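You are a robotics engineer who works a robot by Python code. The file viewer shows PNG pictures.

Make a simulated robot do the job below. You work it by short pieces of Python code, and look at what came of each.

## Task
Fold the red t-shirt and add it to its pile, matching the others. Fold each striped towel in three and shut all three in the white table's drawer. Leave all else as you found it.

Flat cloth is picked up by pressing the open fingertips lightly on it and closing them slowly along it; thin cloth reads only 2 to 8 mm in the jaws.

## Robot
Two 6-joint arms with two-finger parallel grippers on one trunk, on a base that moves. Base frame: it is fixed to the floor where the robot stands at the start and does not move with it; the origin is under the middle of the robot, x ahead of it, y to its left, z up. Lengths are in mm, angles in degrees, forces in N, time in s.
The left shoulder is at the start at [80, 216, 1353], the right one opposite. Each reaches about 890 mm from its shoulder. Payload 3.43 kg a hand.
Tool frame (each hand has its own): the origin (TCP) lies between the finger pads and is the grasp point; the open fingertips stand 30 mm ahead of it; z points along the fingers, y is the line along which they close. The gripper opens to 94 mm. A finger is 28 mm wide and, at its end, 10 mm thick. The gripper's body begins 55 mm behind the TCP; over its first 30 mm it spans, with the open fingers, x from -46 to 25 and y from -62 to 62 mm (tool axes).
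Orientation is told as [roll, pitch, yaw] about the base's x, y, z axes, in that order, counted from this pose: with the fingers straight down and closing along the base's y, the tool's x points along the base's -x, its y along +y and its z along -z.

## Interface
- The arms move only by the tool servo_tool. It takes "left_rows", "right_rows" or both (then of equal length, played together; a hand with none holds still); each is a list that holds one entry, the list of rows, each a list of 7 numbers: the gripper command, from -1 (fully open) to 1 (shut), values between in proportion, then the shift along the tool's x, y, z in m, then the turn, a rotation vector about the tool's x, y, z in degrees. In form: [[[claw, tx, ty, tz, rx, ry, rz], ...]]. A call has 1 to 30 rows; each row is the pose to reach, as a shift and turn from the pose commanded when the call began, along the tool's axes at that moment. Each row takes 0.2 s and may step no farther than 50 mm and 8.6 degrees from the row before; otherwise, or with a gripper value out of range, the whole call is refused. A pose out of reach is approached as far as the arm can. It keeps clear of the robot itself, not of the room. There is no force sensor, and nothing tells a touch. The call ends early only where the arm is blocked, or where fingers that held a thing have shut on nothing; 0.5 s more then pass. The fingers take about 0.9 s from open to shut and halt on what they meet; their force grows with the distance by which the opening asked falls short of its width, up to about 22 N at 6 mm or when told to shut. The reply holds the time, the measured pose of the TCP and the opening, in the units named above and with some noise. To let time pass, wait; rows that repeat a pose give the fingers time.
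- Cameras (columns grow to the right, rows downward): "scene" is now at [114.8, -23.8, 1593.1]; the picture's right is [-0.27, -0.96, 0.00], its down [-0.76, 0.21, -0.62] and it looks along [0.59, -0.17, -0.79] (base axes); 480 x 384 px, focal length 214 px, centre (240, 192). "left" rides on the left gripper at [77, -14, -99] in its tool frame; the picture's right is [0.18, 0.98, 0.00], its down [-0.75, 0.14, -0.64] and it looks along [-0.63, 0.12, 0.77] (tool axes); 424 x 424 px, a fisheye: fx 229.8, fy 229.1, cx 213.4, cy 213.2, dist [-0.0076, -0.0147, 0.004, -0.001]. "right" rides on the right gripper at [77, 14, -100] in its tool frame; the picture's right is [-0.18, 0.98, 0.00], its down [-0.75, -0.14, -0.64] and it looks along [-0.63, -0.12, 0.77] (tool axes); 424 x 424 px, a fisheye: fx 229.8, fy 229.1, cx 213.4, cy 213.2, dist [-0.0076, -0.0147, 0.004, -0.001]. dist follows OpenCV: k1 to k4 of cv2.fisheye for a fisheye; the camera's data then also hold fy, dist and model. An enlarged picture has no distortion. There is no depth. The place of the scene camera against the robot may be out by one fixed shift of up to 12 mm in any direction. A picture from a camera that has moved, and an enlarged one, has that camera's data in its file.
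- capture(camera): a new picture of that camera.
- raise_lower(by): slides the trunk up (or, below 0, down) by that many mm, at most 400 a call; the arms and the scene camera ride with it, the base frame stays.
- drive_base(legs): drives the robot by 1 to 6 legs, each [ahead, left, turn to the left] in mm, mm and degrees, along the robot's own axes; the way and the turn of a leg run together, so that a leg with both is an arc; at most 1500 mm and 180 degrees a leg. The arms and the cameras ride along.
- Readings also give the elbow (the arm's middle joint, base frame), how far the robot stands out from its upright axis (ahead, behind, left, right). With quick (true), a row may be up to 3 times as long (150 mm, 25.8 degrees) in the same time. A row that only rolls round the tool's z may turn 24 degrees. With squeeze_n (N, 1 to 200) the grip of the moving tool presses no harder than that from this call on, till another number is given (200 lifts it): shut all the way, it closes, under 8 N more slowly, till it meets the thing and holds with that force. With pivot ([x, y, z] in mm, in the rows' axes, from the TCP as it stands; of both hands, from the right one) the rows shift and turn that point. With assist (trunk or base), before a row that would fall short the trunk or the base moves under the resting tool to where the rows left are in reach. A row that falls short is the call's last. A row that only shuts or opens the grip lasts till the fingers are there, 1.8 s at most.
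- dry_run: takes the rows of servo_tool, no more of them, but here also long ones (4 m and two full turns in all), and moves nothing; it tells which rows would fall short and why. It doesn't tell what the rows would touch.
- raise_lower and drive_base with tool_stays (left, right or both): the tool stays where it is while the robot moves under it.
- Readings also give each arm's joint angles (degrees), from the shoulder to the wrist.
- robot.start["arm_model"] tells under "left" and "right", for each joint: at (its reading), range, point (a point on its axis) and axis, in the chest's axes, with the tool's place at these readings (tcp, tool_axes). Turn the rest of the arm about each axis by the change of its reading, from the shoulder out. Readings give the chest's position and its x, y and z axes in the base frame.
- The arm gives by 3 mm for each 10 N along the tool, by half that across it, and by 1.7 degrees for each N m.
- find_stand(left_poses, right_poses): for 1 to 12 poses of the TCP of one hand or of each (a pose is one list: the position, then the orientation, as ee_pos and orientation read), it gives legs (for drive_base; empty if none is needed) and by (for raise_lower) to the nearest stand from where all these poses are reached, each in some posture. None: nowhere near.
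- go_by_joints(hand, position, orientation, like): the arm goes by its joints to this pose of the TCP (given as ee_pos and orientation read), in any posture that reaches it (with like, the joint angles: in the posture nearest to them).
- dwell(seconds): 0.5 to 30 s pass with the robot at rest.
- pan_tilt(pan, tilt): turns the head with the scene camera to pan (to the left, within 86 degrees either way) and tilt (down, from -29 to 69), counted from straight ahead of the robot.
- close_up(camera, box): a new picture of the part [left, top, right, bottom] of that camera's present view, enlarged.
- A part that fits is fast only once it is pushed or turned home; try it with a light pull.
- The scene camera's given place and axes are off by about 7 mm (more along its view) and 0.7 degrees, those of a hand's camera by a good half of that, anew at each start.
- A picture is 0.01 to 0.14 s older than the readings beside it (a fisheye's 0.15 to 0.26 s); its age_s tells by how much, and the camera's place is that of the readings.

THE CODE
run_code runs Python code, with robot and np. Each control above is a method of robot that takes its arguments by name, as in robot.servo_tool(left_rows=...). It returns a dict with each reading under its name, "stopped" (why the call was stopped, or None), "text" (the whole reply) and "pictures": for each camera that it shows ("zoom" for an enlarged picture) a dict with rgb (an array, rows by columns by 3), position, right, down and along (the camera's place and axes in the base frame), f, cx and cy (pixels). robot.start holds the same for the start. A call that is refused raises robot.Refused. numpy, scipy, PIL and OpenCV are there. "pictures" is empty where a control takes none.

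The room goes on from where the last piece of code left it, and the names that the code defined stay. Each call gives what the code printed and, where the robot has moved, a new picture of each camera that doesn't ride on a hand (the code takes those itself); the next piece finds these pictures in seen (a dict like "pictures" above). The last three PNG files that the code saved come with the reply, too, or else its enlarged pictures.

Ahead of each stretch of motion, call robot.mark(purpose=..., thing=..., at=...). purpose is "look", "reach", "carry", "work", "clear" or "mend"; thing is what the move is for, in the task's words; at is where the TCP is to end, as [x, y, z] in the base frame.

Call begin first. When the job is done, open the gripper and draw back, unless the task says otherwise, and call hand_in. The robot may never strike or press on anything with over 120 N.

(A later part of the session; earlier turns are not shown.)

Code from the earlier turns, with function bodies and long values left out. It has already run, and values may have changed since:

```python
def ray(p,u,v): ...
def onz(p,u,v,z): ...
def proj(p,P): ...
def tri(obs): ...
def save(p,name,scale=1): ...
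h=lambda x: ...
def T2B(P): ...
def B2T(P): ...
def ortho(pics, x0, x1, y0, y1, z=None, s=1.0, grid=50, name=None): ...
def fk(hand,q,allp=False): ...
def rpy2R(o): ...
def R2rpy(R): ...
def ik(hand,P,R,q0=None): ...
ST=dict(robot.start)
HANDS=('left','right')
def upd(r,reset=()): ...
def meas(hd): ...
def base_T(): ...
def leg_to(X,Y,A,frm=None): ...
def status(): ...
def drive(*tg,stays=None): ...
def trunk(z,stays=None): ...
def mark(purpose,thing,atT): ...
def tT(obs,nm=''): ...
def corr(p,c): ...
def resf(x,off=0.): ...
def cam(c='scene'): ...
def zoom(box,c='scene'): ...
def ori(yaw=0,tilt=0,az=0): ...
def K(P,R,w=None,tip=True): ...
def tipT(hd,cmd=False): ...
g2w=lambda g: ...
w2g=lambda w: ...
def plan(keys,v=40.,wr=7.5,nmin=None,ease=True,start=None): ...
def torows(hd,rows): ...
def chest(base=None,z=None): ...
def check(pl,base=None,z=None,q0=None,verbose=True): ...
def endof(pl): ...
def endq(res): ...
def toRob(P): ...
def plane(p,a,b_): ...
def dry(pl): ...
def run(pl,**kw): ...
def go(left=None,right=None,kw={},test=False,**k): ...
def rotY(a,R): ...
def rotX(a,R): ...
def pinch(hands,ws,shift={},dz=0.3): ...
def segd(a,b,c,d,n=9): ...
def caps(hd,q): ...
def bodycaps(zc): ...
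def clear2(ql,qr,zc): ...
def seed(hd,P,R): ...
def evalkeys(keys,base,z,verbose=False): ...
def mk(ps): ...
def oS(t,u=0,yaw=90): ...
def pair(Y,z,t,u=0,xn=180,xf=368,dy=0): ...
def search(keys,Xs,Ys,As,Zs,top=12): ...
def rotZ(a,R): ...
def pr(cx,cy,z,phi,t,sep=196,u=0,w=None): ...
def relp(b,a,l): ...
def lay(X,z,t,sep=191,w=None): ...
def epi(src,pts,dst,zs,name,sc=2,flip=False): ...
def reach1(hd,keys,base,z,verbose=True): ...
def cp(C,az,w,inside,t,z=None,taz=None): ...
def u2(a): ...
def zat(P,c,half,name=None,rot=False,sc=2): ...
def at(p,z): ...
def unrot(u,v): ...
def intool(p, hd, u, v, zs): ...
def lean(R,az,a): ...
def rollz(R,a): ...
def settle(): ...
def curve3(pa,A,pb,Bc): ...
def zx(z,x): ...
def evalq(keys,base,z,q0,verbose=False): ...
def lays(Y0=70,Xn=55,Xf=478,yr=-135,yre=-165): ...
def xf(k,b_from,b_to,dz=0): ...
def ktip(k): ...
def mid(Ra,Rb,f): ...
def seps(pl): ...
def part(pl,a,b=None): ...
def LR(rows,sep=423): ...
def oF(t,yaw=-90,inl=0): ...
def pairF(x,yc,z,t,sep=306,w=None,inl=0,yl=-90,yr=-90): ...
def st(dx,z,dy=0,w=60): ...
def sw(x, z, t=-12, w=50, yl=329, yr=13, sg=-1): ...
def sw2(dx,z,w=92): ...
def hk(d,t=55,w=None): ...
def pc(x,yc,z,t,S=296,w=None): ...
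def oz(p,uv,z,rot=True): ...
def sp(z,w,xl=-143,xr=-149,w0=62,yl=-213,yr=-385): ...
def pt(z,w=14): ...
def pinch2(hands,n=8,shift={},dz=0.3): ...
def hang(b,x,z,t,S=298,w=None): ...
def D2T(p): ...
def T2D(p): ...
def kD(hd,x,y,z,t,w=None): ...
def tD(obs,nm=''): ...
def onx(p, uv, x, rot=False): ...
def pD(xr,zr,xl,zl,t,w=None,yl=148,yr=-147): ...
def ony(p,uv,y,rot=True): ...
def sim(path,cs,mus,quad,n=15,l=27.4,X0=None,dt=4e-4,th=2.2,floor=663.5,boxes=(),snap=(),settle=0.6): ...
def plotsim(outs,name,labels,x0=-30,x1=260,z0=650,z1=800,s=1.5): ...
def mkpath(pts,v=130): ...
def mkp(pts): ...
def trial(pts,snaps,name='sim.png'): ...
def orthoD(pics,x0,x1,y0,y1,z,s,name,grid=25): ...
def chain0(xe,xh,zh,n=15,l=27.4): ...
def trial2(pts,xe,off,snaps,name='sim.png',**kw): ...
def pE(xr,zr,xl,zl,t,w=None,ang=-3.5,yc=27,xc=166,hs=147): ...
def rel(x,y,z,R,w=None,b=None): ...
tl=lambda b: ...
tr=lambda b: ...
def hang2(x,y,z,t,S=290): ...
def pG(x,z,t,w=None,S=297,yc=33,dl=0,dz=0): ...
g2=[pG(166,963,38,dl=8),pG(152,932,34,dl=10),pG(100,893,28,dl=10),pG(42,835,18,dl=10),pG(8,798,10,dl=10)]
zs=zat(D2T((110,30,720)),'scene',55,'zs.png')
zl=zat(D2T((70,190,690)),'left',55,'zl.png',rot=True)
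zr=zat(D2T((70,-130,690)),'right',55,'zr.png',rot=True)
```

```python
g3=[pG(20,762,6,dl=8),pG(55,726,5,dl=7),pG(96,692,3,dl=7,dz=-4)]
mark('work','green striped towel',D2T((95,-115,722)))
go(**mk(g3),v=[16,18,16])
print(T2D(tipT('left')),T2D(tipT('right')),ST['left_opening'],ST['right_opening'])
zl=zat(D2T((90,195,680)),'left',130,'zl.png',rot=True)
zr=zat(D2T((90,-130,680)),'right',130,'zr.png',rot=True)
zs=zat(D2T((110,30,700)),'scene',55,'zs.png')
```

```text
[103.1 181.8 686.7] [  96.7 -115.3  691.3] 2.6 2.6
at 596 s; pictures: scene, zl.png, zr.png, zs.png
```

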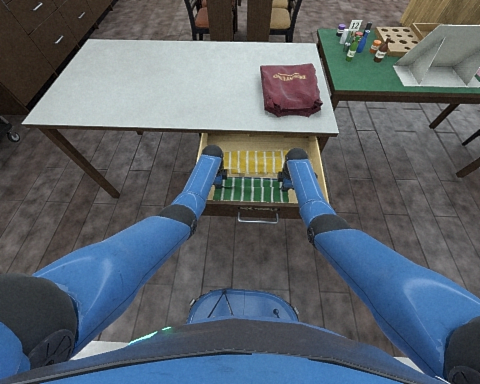

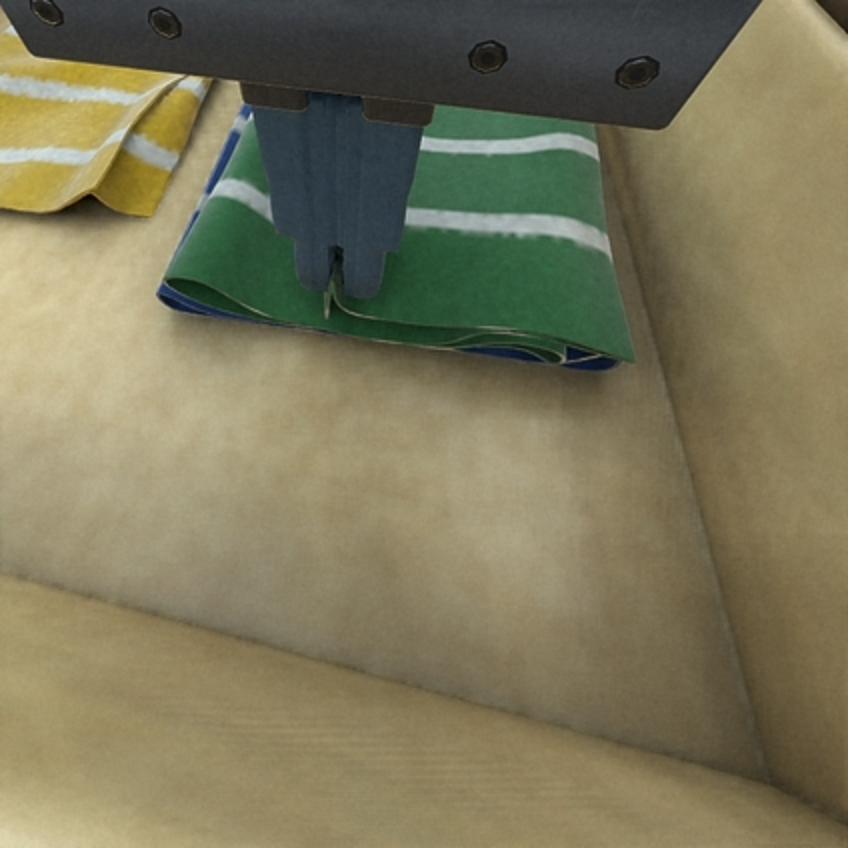

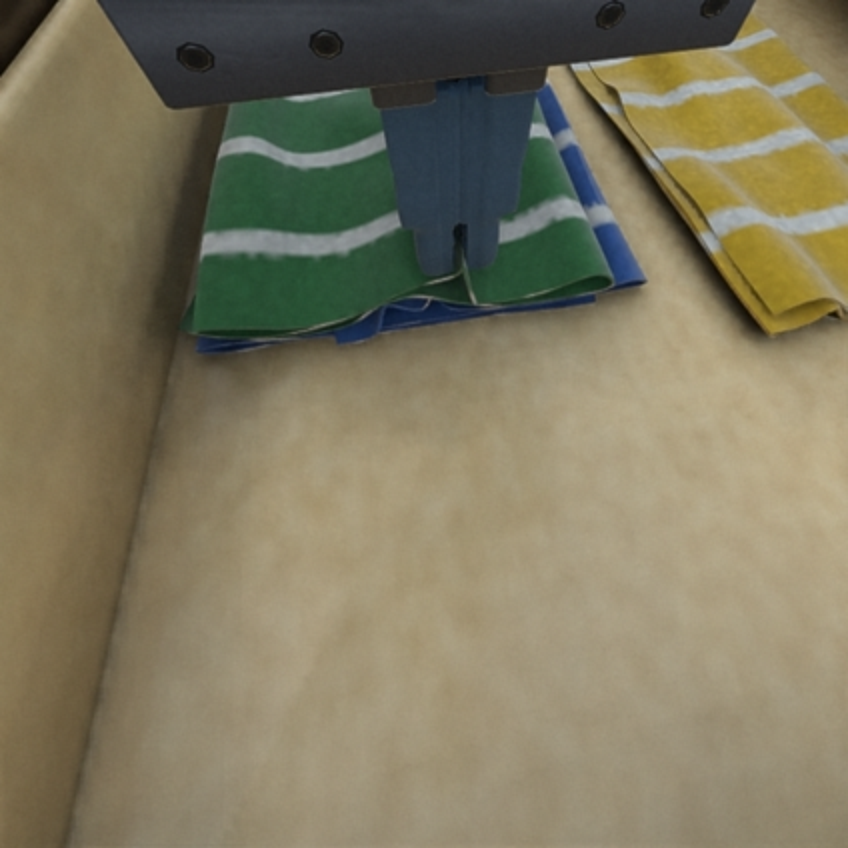

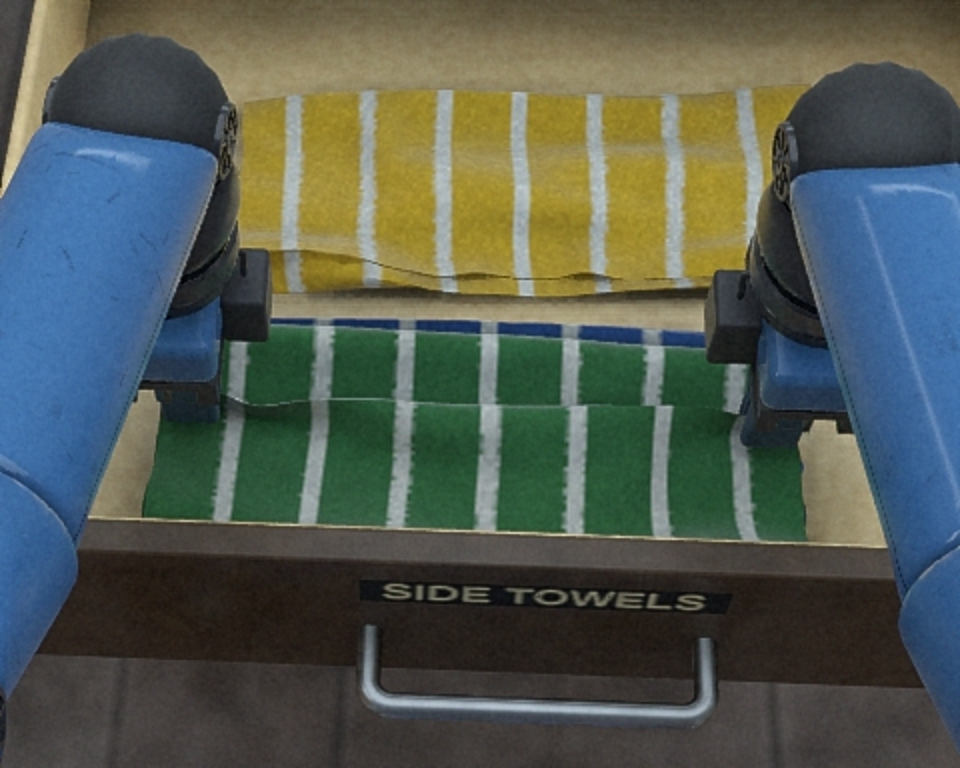

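```python
zl=zat(D2T((110,180,682)),'left',55,'zl.png',rot=True)
zr=zat(D2T((105,-115,686)),'right',55,'zr.png',rot=True)
zs=zat(D2T((110,30,685)),'scene',36,'zs.png')
```

```text
at 596 s; pictures: zl.png, zr.png, zs.png
```

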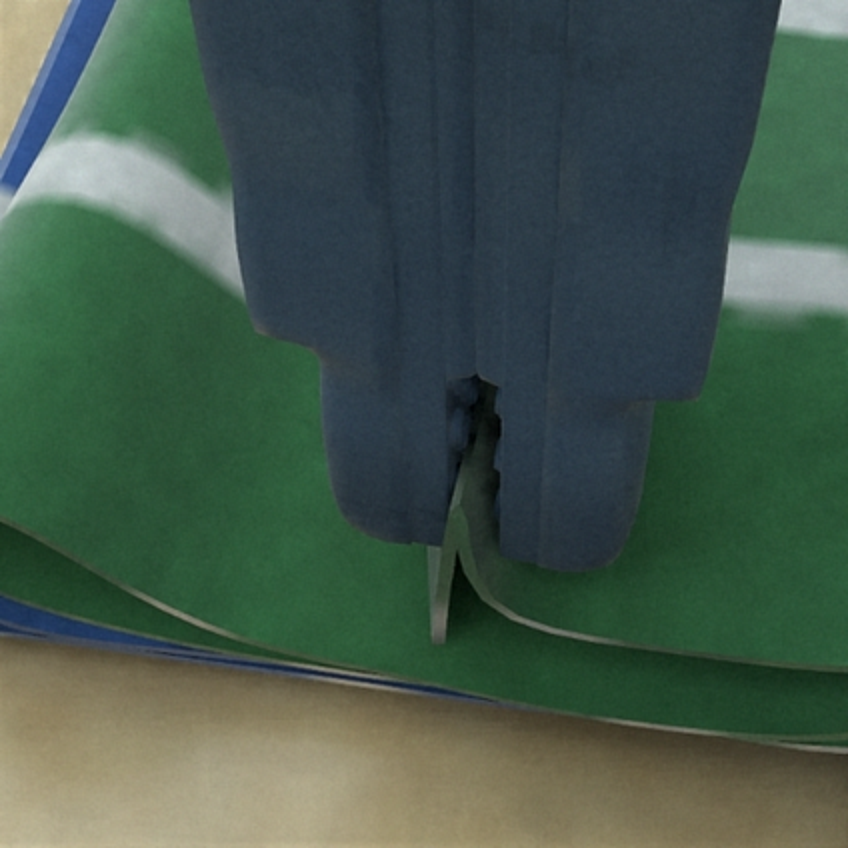

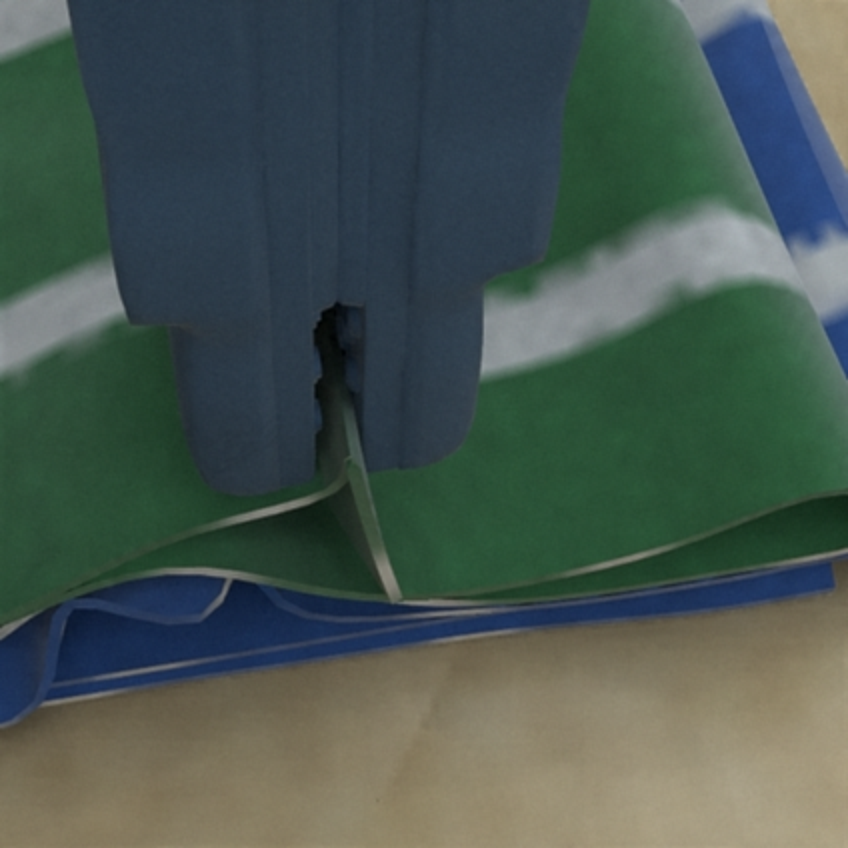

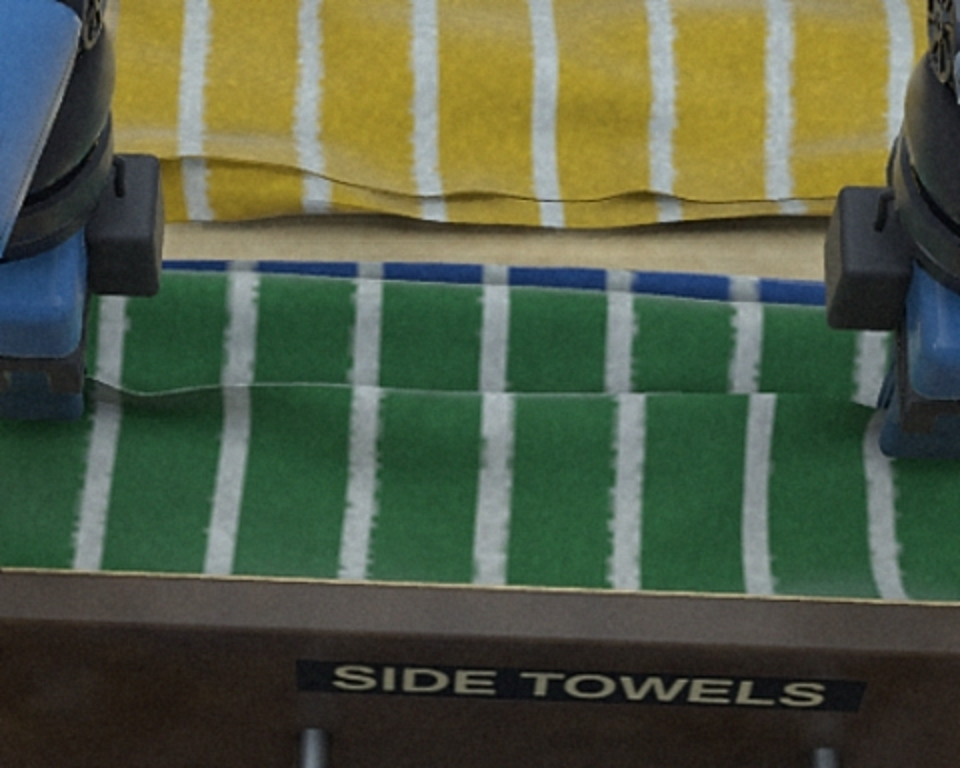

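```python
mark('work','green striped towel',D2T((88,-115,712)))
go(**mk([pG(104,716,20,dl=7,dz=-4),pG(94,685,17,dl=7,dz=-4)]),v=[12,10])
zl=zat(D2T((110,180,682)),'left',70,'zl.png',rot=True)
zr=zat(D2T((105,-115,686)),'right',70,'zr.png',rot=True)
zs=zat(D2T((110,30,685)),'scene',40,'zs.png')
print(T2D(tipT('left')),T2D(tipT('right')))
```

```text
[100.4 182.  679.5] [  94.  -115.5  685. ]
at 598 s; pictures: scene, zl.png, zr.png, zs.png
```

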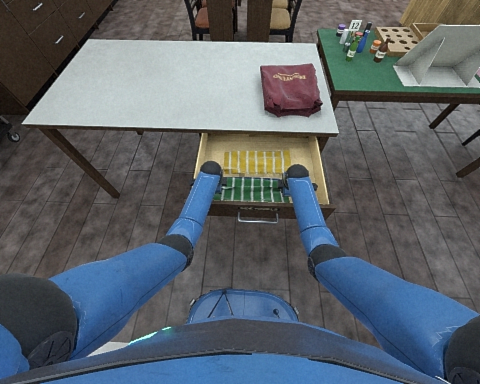

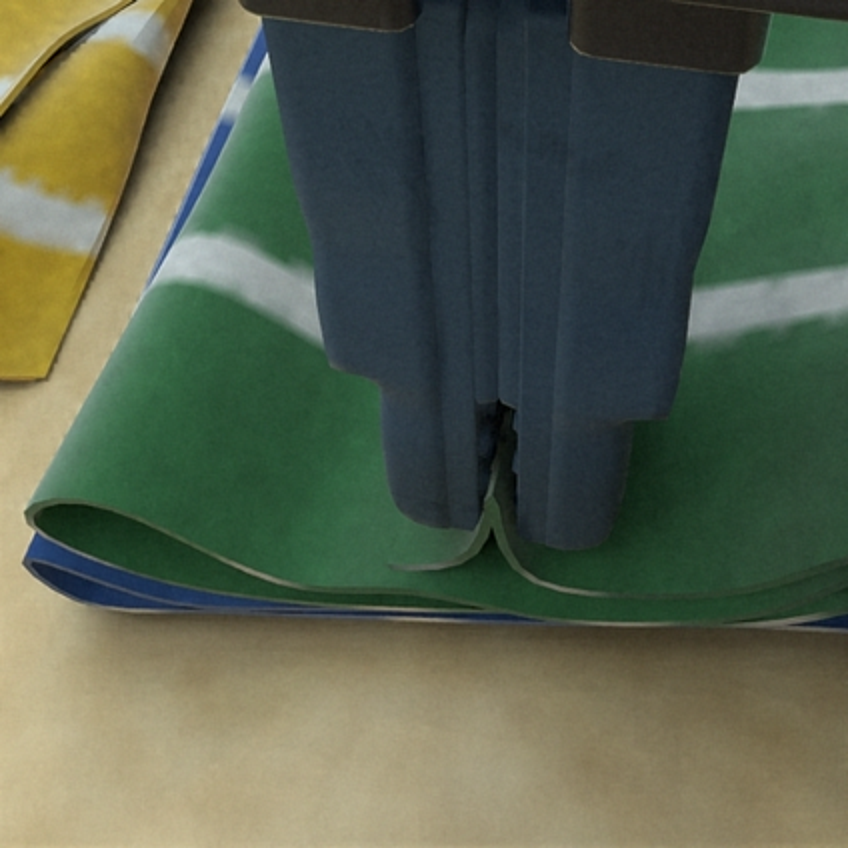

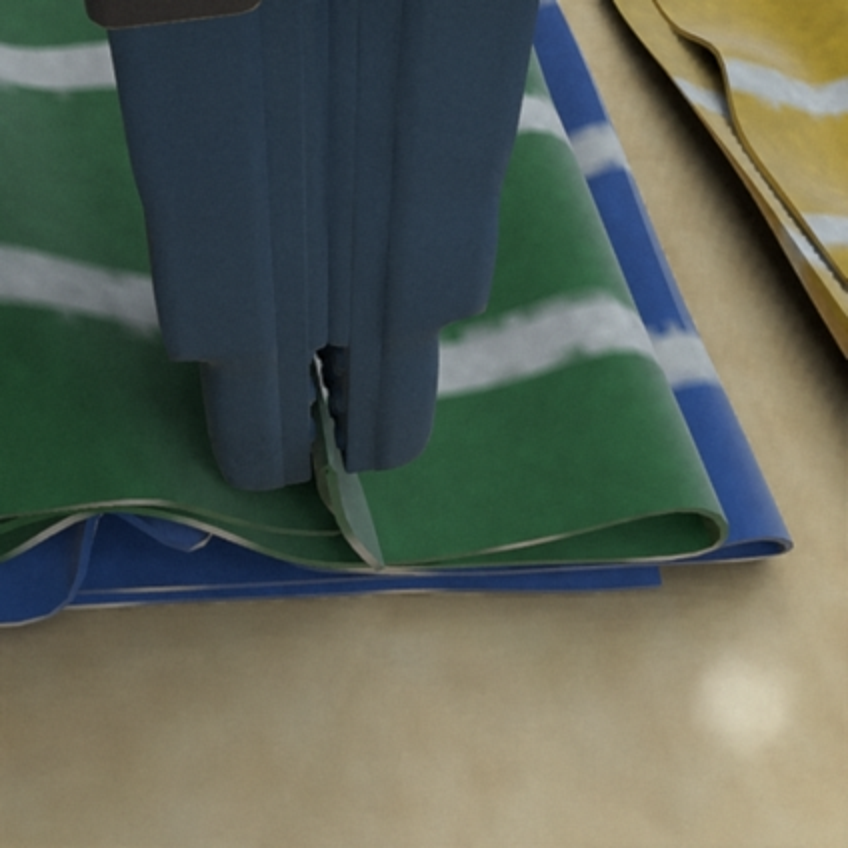

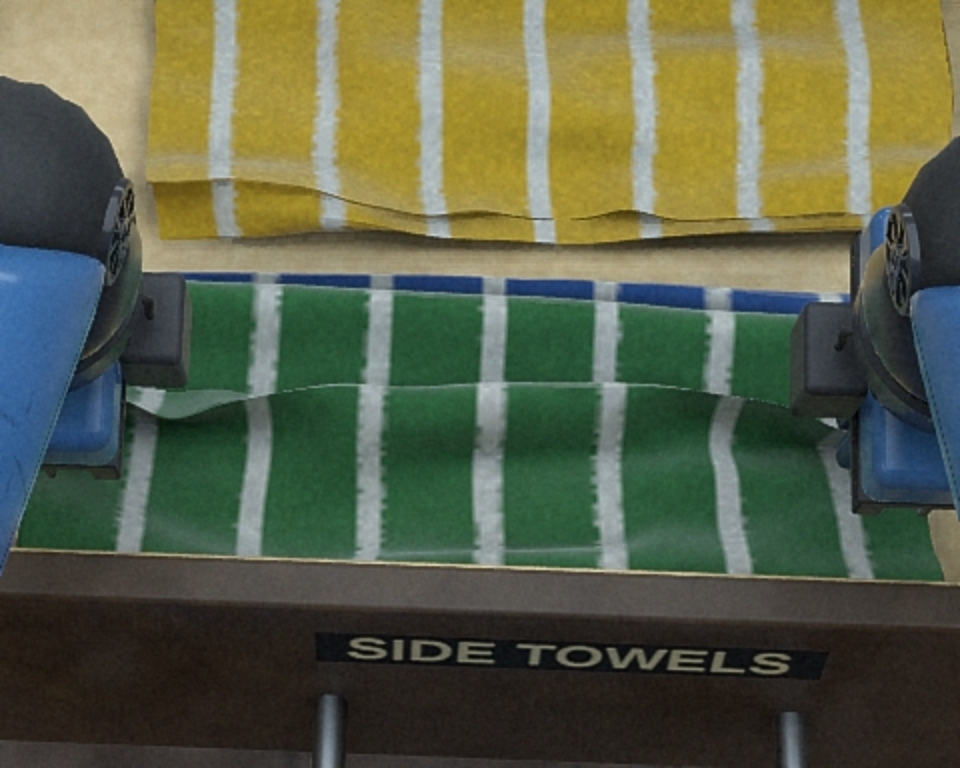

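```python
mark('clear','green striped towel',D2T((110,-150,860)))
g4=[pG(100,679.5,3,14,dl=7,dz=-2.5),pG(117,679.5,0,44,dl=7,dz=-2),pG(119,715,2,46,dl=7),pG(115,830,10,46,S=350)]
go(**mk(g4),v=[5,6,20,38],nmin=[3,5,1,1])
zl=zat(D2T((100,130,680)),'left',100,'zl.png',rot=True)
zr=zat(D2T((100,-70,680)),'right',100,'zr.png',rot=True)
zs=zat(D2T((130,25,690)),'scene',52,'zs.png')
```

```text
at 602 s; pictures: scene, zl.png, zr.png, zs.png
```

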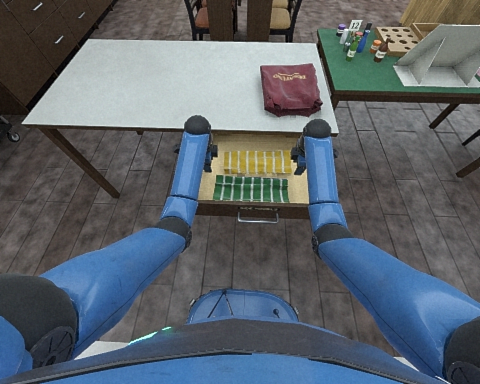

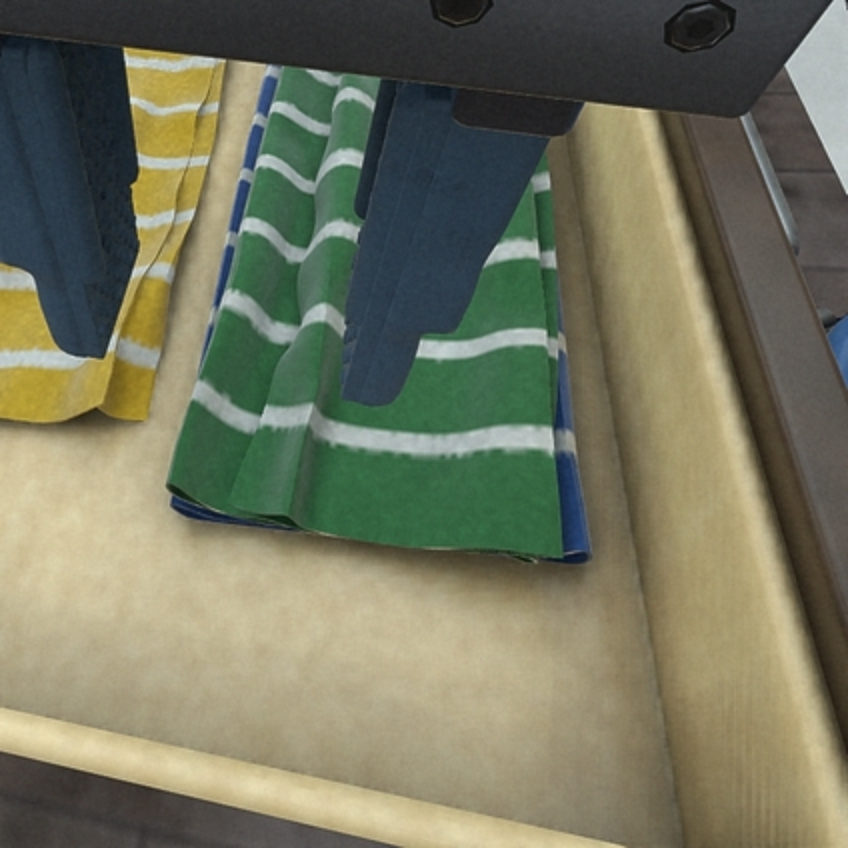

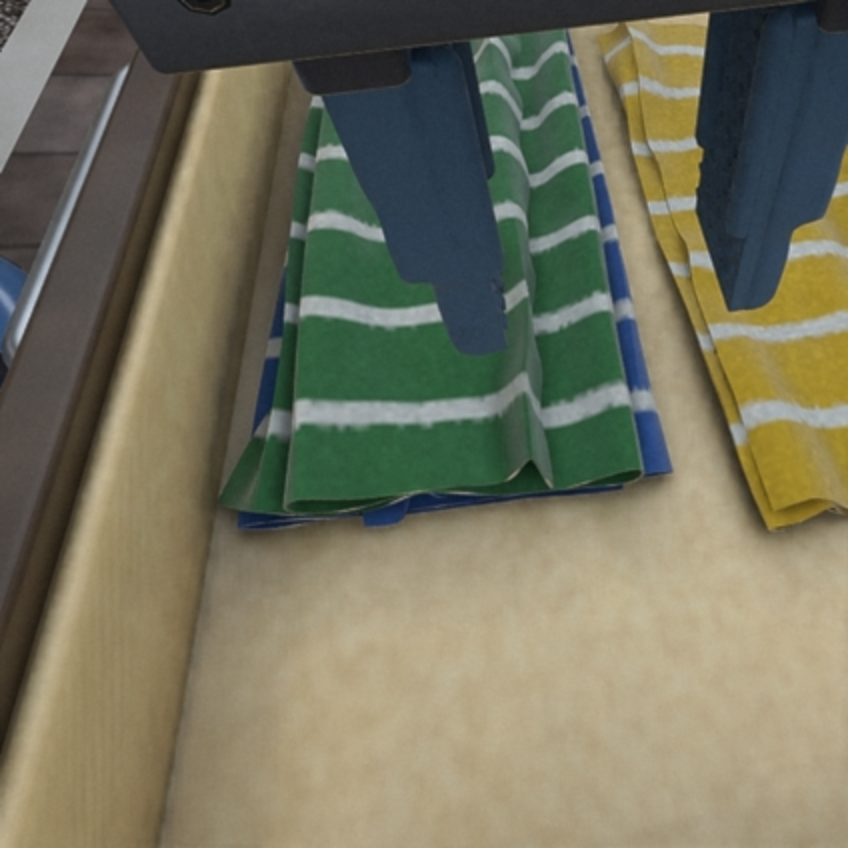

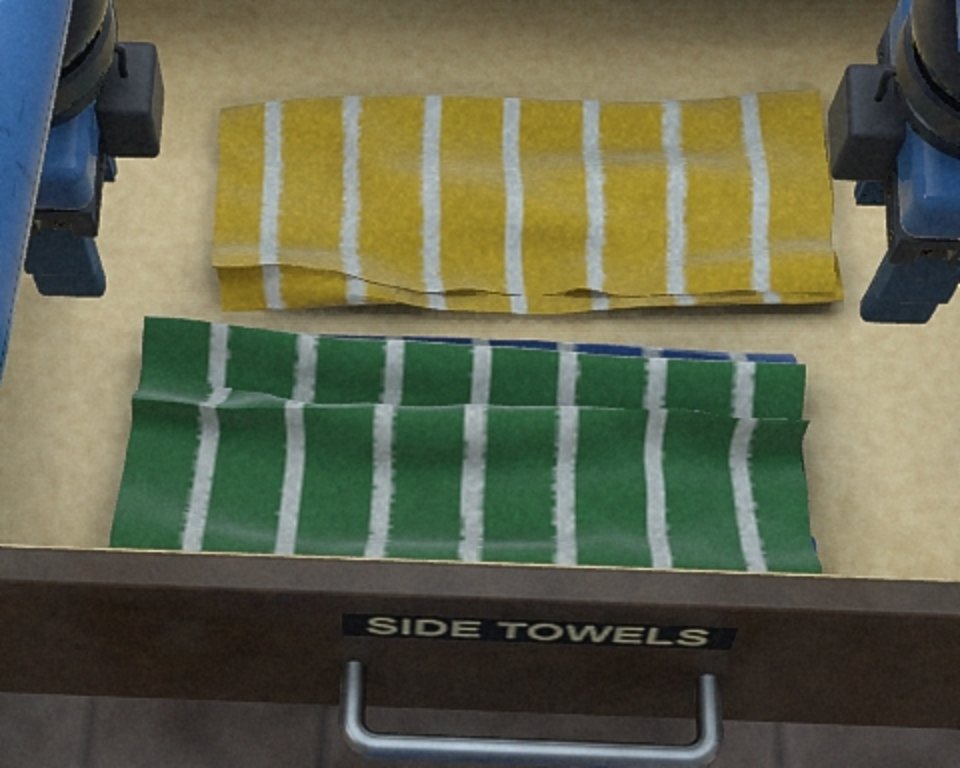

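```python
orthoD([zl],-20,230,0,240,680,3.5,'o.png')
zl2=zat(D2T((85,195,678)),'left',56,'zl.png',rot=True)
zr2=zat(D2T((85,-128,678)),'right',60,'zr.png',rot=True)
print(T2D(zl2['position'] if False else B2T(zl2['position'])),T2D(B2T(zr2['position'])))
```

```text
[ 79.7 285.  953.6] [  78.4 -221.7  957.4]
at 602 s; pictures: o.png, zl.png, zr.png
```

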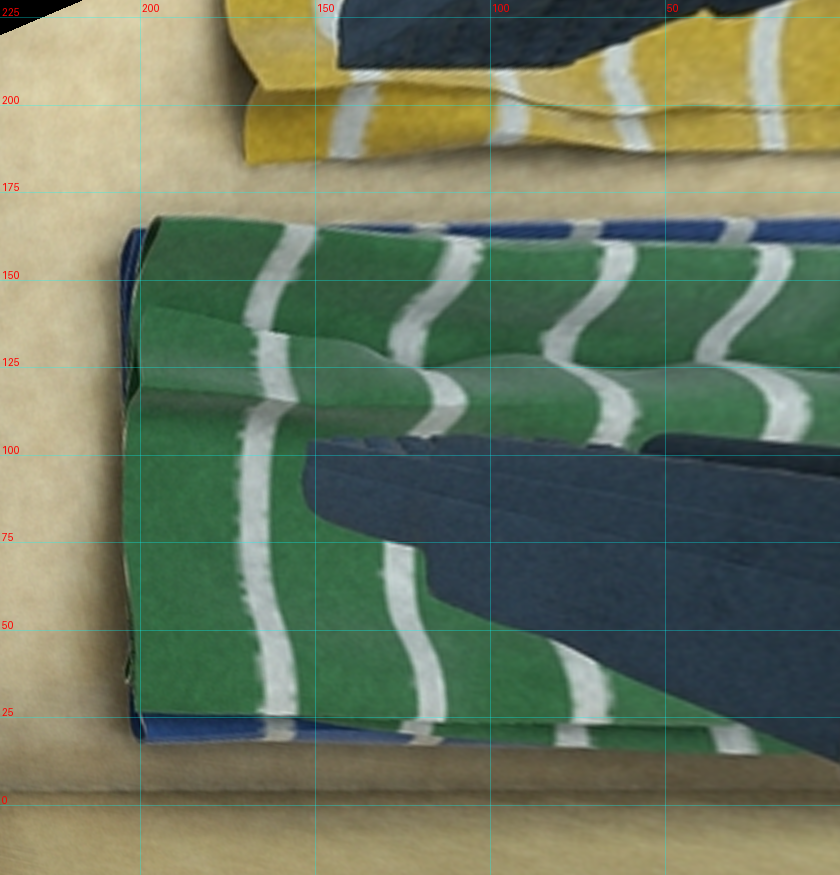

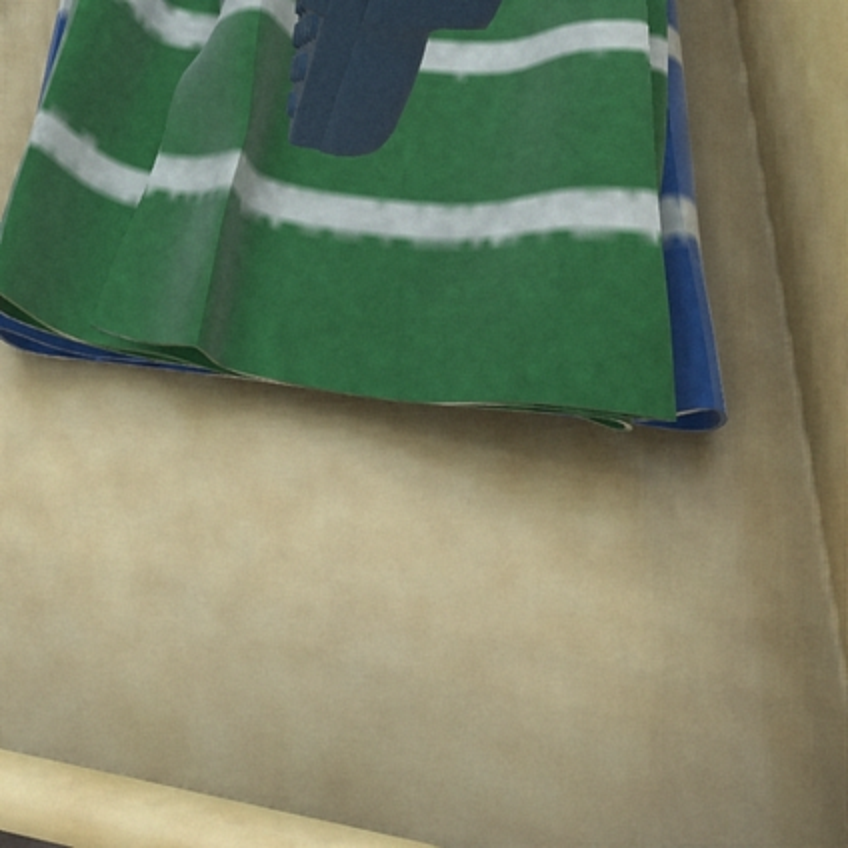

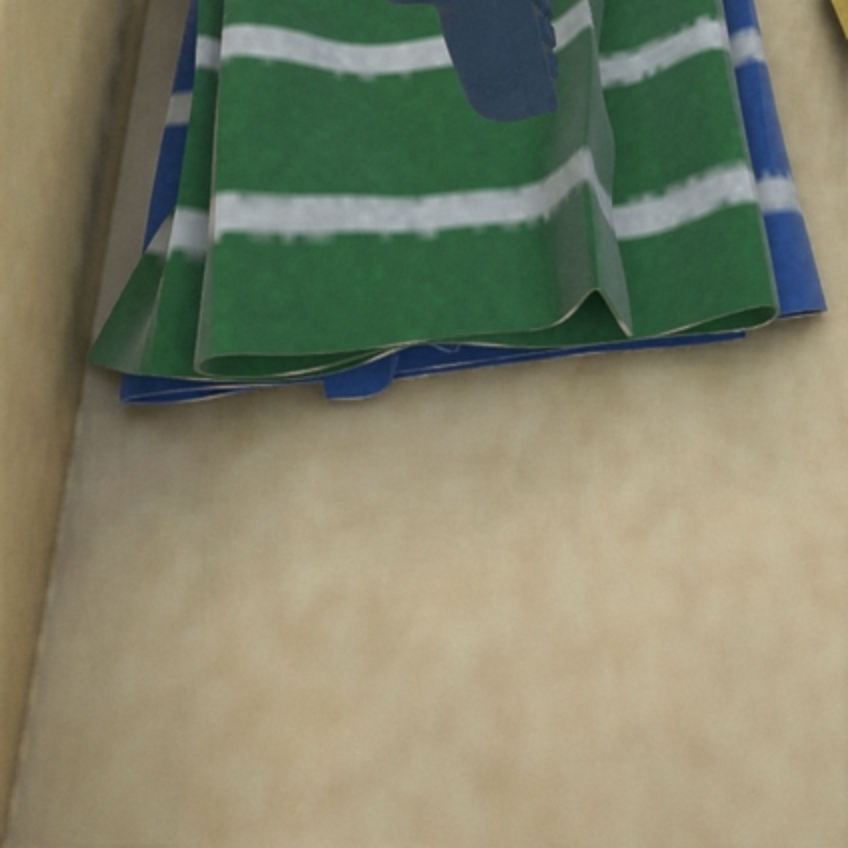

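```python
bS=(-715.,-205.,-1.0);bN=base_T()
def pushk(d,t,z=724,gap=0):
    return kD('right',-26.3+d-gap-10*np.cos(np.radians(t)),-20,z,t,0)
pk=[pushk(0,34,gap=38),pushk(0,36),pushk(120,46),pushk(260,55),pushk(360,58),pushk(379,58)]
lrest=rel(440,250,930,oF(22,-90),46,bS)
q0={hd:ST[hd+'_joint angles'] for hd in HANDS}
evalq({'left':[lrest]*6,'right':pk},bS,1303,q0,True)
pre=xf(pk[0],bS,bN);l0=xf(lrest,bS,bN);print(T2D(ktip(pre)) if False else T2D(B2T(pre[0]+30*pre[1][:,2])),T2D(B2T(l0[0]+30*l0[1][:,2])))
ks={'left':[kD('left',10,250,880,16,46),l0],'right':[kD('right',-90,-130,835,24,20),pre]}
evalq(ks,bN,1303,q0,True)
pl=go(**ks,v=40,test=True)
print([T2D(B2T(p+30*r[:,2])).round().tolist() for p,r,g in pl['right']])
```

```text
0 err 0.6 arms 291 body 37 margin 0 [   7.2   -1.1  138.1    2.9 -115.   -95.4] [-27.  -42.3 122.3 -19.2 -50.6 -54.6]
1 err 0.6 arms 296 body 20 margin 0 [   7.2   -1.1  138.1    2.9 -115.   -95.4] [-20.1 -37.5 119.8 -15.5 -49.1 -63.2]
2 err 0.6 arms 307 body 6 margin 0 [   7.2   -1.1  138.1    2.9 -115.   -95.4] [-11.4 -22.9 107.3 -12.9 -39.7 -72. ]
3 err 0.6 arms 307 body 55 margin 0 [   7.2   -1.1  138.1    2.9 -115.   -95.4] [ -7.3  -3.8  85.9 -12.8 -27.9 -74.4]
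4 err 0.6 arms 306 body 55 margin 0 [   7.2   -1.1  138.1    2.9 -115.   -95.4] [ -5.6  12.5  64.2 -14.5 -19.4 -73.3]
5 err 0.6 arms 306 body 55 margin 0 [   7.2   -1.1  138.1    2.9 -115.   -95.4] [ -5.4  16.2  59.  -15.1 -17.9 -72.8]
[-233.9 -133.2  724. ] [-71.7 286.5 930. ]
0 err 0.0 arms 280 body 22 margin 6 [  -0.3    9.7  115.6   -0.6 -109.4  -88.2] [-10.  -11.7 128.2  -3.3 -92.8 -82.7]
1 err 0.6 arms 291 body 37 margin 0 [   7.2   -1.1  138.1    2.9 -115.   -95.4] [-27.  -42.3 122.3 -19.2 -50.6 -54.6]
every row is in reach
left 11 rows, max err 0.6 bad [] qmin [  -4.1   -1.    85.3   -1.1 -115.   -95.4] qmax [  7.2  25.  138.    3.  -99.7 -84.4] maxstep 7
right 11 rows, max err 0.0 bad [] qmin [ -27.1  -42.2   85.3  -19.3 -100.   -87. ] qmax [ -5.   24.5 132.9  -0.6 -50.7 -54.5] maxstep 12
[[94.0, -140.0, 831.0], [53.0, -137.0, 833.0], [13.0, -133.0, 834.0], [-25.0, -131.0, 835.0], [-62.0, -130.0, 835.0], [-96.0, -130.0, 835.0], [-129.0, -131.0, 825.0], [-161.0, -131.0, 804.0], [-191.0, -132.0, 775.0], [-220.0, -133.0, 742.0], [-234.0, -133.0, 724.0]]
at 602 s; pictures: scene
```

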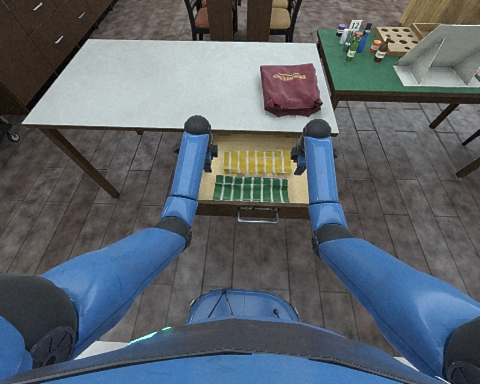

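```python
def pushk(d,t,z=724,gap=0):
    return kD('right',-26.3+d-gap-10*np.cos(np.radians(t)),-62,z,t,0)
bS=(-715.,-200.,-1.0)
pk=[pushk(0,33,gap=42),pushk(0,35),pushk(120,43),pushk(260,53),pushk(360,58),pushk(379,58)]
lrest=rel(450,250,930,oF(27,-90),46,bS)
e=evalq({'left':[lrest]*6,'right':pk},bS,1303,q0);print(e.round())
pre=xf(pk[0],bS,bN);l0=xf(lrest,bS,bN)
ks={'left':[kD('left',15,250,880,18,46),l0],'right':[kD('right',-90,-165,835,23,20),pre]}
mark('reach',"white table's drawer",B2T(pk[0][0]))
go(**ks,v=40)
zs=zat(D2T((150,15,690)),'scene',60,'zs.png')
r=drive(bS)
status();print(T2D(tipT('right')))
zr=zat(D2T((-26,-62,724)),'right',110,'zr.png',rot=True)
zs2=zat(D2T((120,0,700)),'scene',85,'zs2.png')
```

```text
[[  0. 306. -18.   6.]
 [  0. 307. -19.   6.]
 [  0. 307. -17.   6.]
 [  0. 307.  52.   6.]
 [  0. 307.  52.   6.]
 [  0. 307.  52.   6.]]
t 606.4 base [-719.3 -199.1   -0.9] chest z 1303.0 stopped None
left [-279.6   43.   957. ] cmd [-279.6   43.   957. ] zaxis [0.46, -0.01, -0.89] open 44.5 q [   7.5   -3.3    0.   138.6    3.6 -108.4  -95.4]
right [-452.4 -425.3  748.6] cmd [-452.4 -425.3  748.6] zaxis [0.55, -0.01, -0.84] open 0.0 q [  4.1 -44.1   0.  123.1   3.2 -46.1 -95.8]
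[-80.9 -60.9 723.5]
at 606 s; pictures: scene, zs.png, zr.png, zs2.png
```

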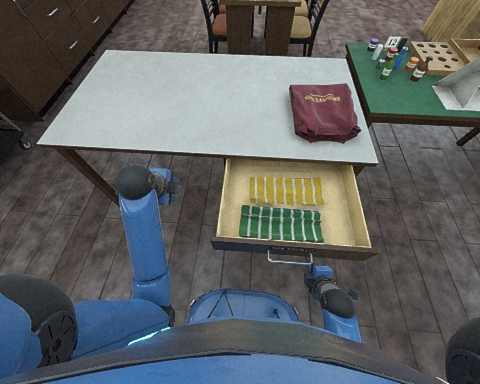

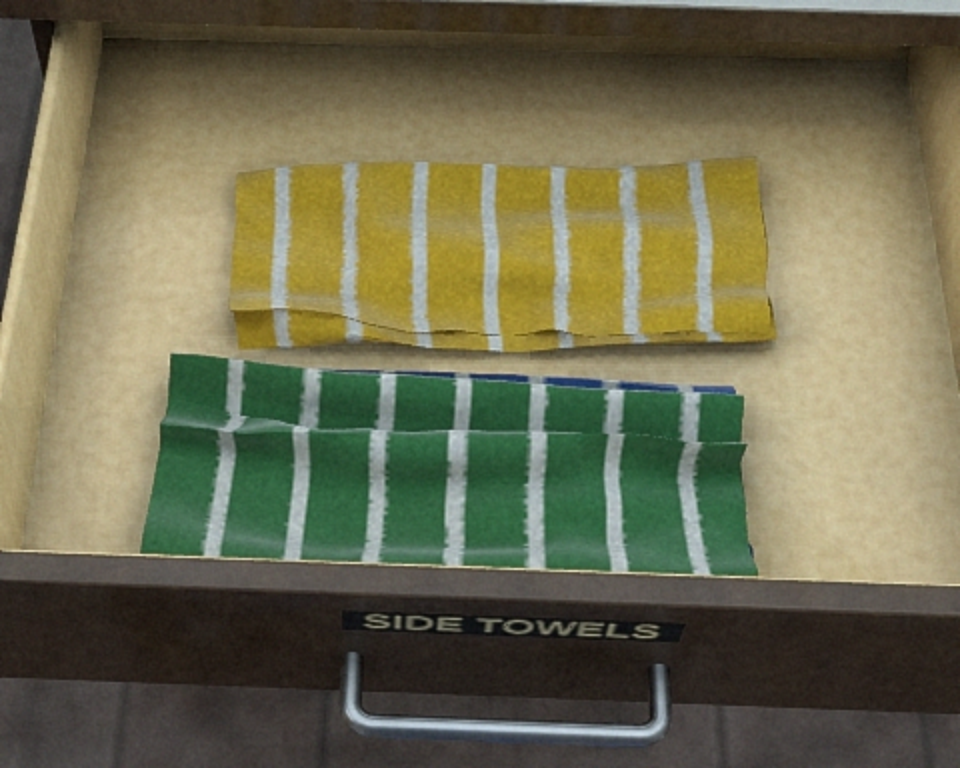

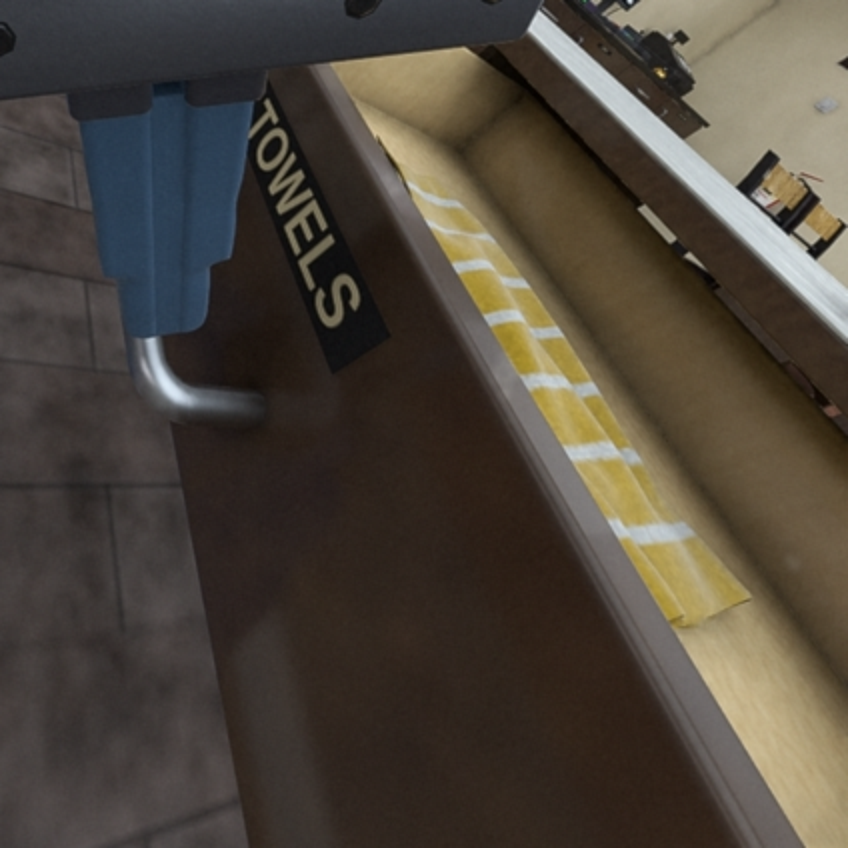

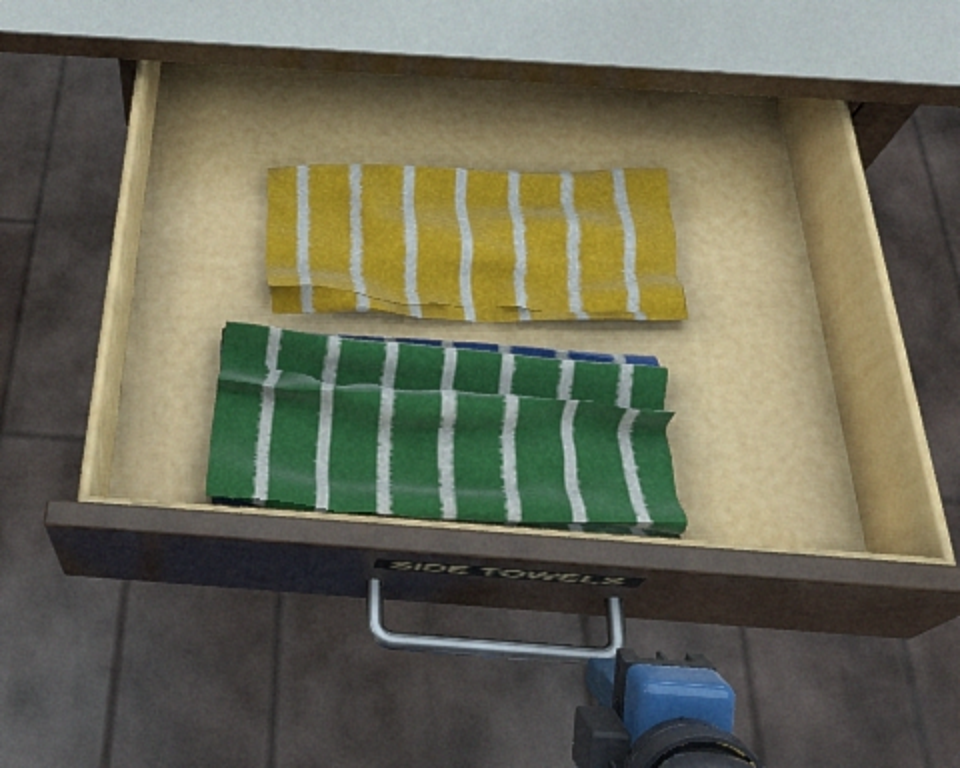

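```python
e=[T2D(oz(zr,uv,767)) for uv in [(470,360),(600,600)]];print(e,[T2D(oz(zs2,uv,767,False)) for uv in [(50,527),(940,590)]])
mark('work',"white table's drawer",B2T(pushk(377,58)[0]))
ks=[pushk(-6,35),pushk(15,36),pushk(120,43),pushk(260,53),pushk(350,58),pushk(377,58)]
go(right=ks,v=[16,10,26,28,22,7])
status();print(T2D(tipT('right')),T2D(tipT('right',True)))
zr=zat(D2T((350,-130,740)),'right',130,'zr.png',rot=True)
zs=zat(D2T((350,0,730)),'scene',75,'zs.png')
zl=zat(D2T((350,280,730)),'left',70,'zl.png',rot=True)
```

```text
[array([-29.8, -95.1, 767. ]), array([ -31. , -141.5,  767. ])] [array([-27.9, 295.9, 767. ]), array([ -24.1, -255. ,  767. ])]
t 611.1 base [-719.1 -198.7   -0.9] chest z 1303.0 stopped None
left [-278.6   44.3  956.4] cmd [-279.6   43.   957. ] zaxis [0.46, -0.01, -0.89] open 44.5 q [   7.5   -3.3    0.   138.6    3.6 -108.4  -95.4]
right [ -37.  -432.4  738.7] cmd [ -35.2 -433.6  739.9] zaxis [0.84, -0.02, -0.54] open 0.0 q [  0.8  15.9   0.   59.4   1.5 -17.7 -91.8]
[343.4 -61.  722.6] [345.4 -62.  724. ]
at 611 s; pictures: scene, zr.png, zs.png, zl.png
```

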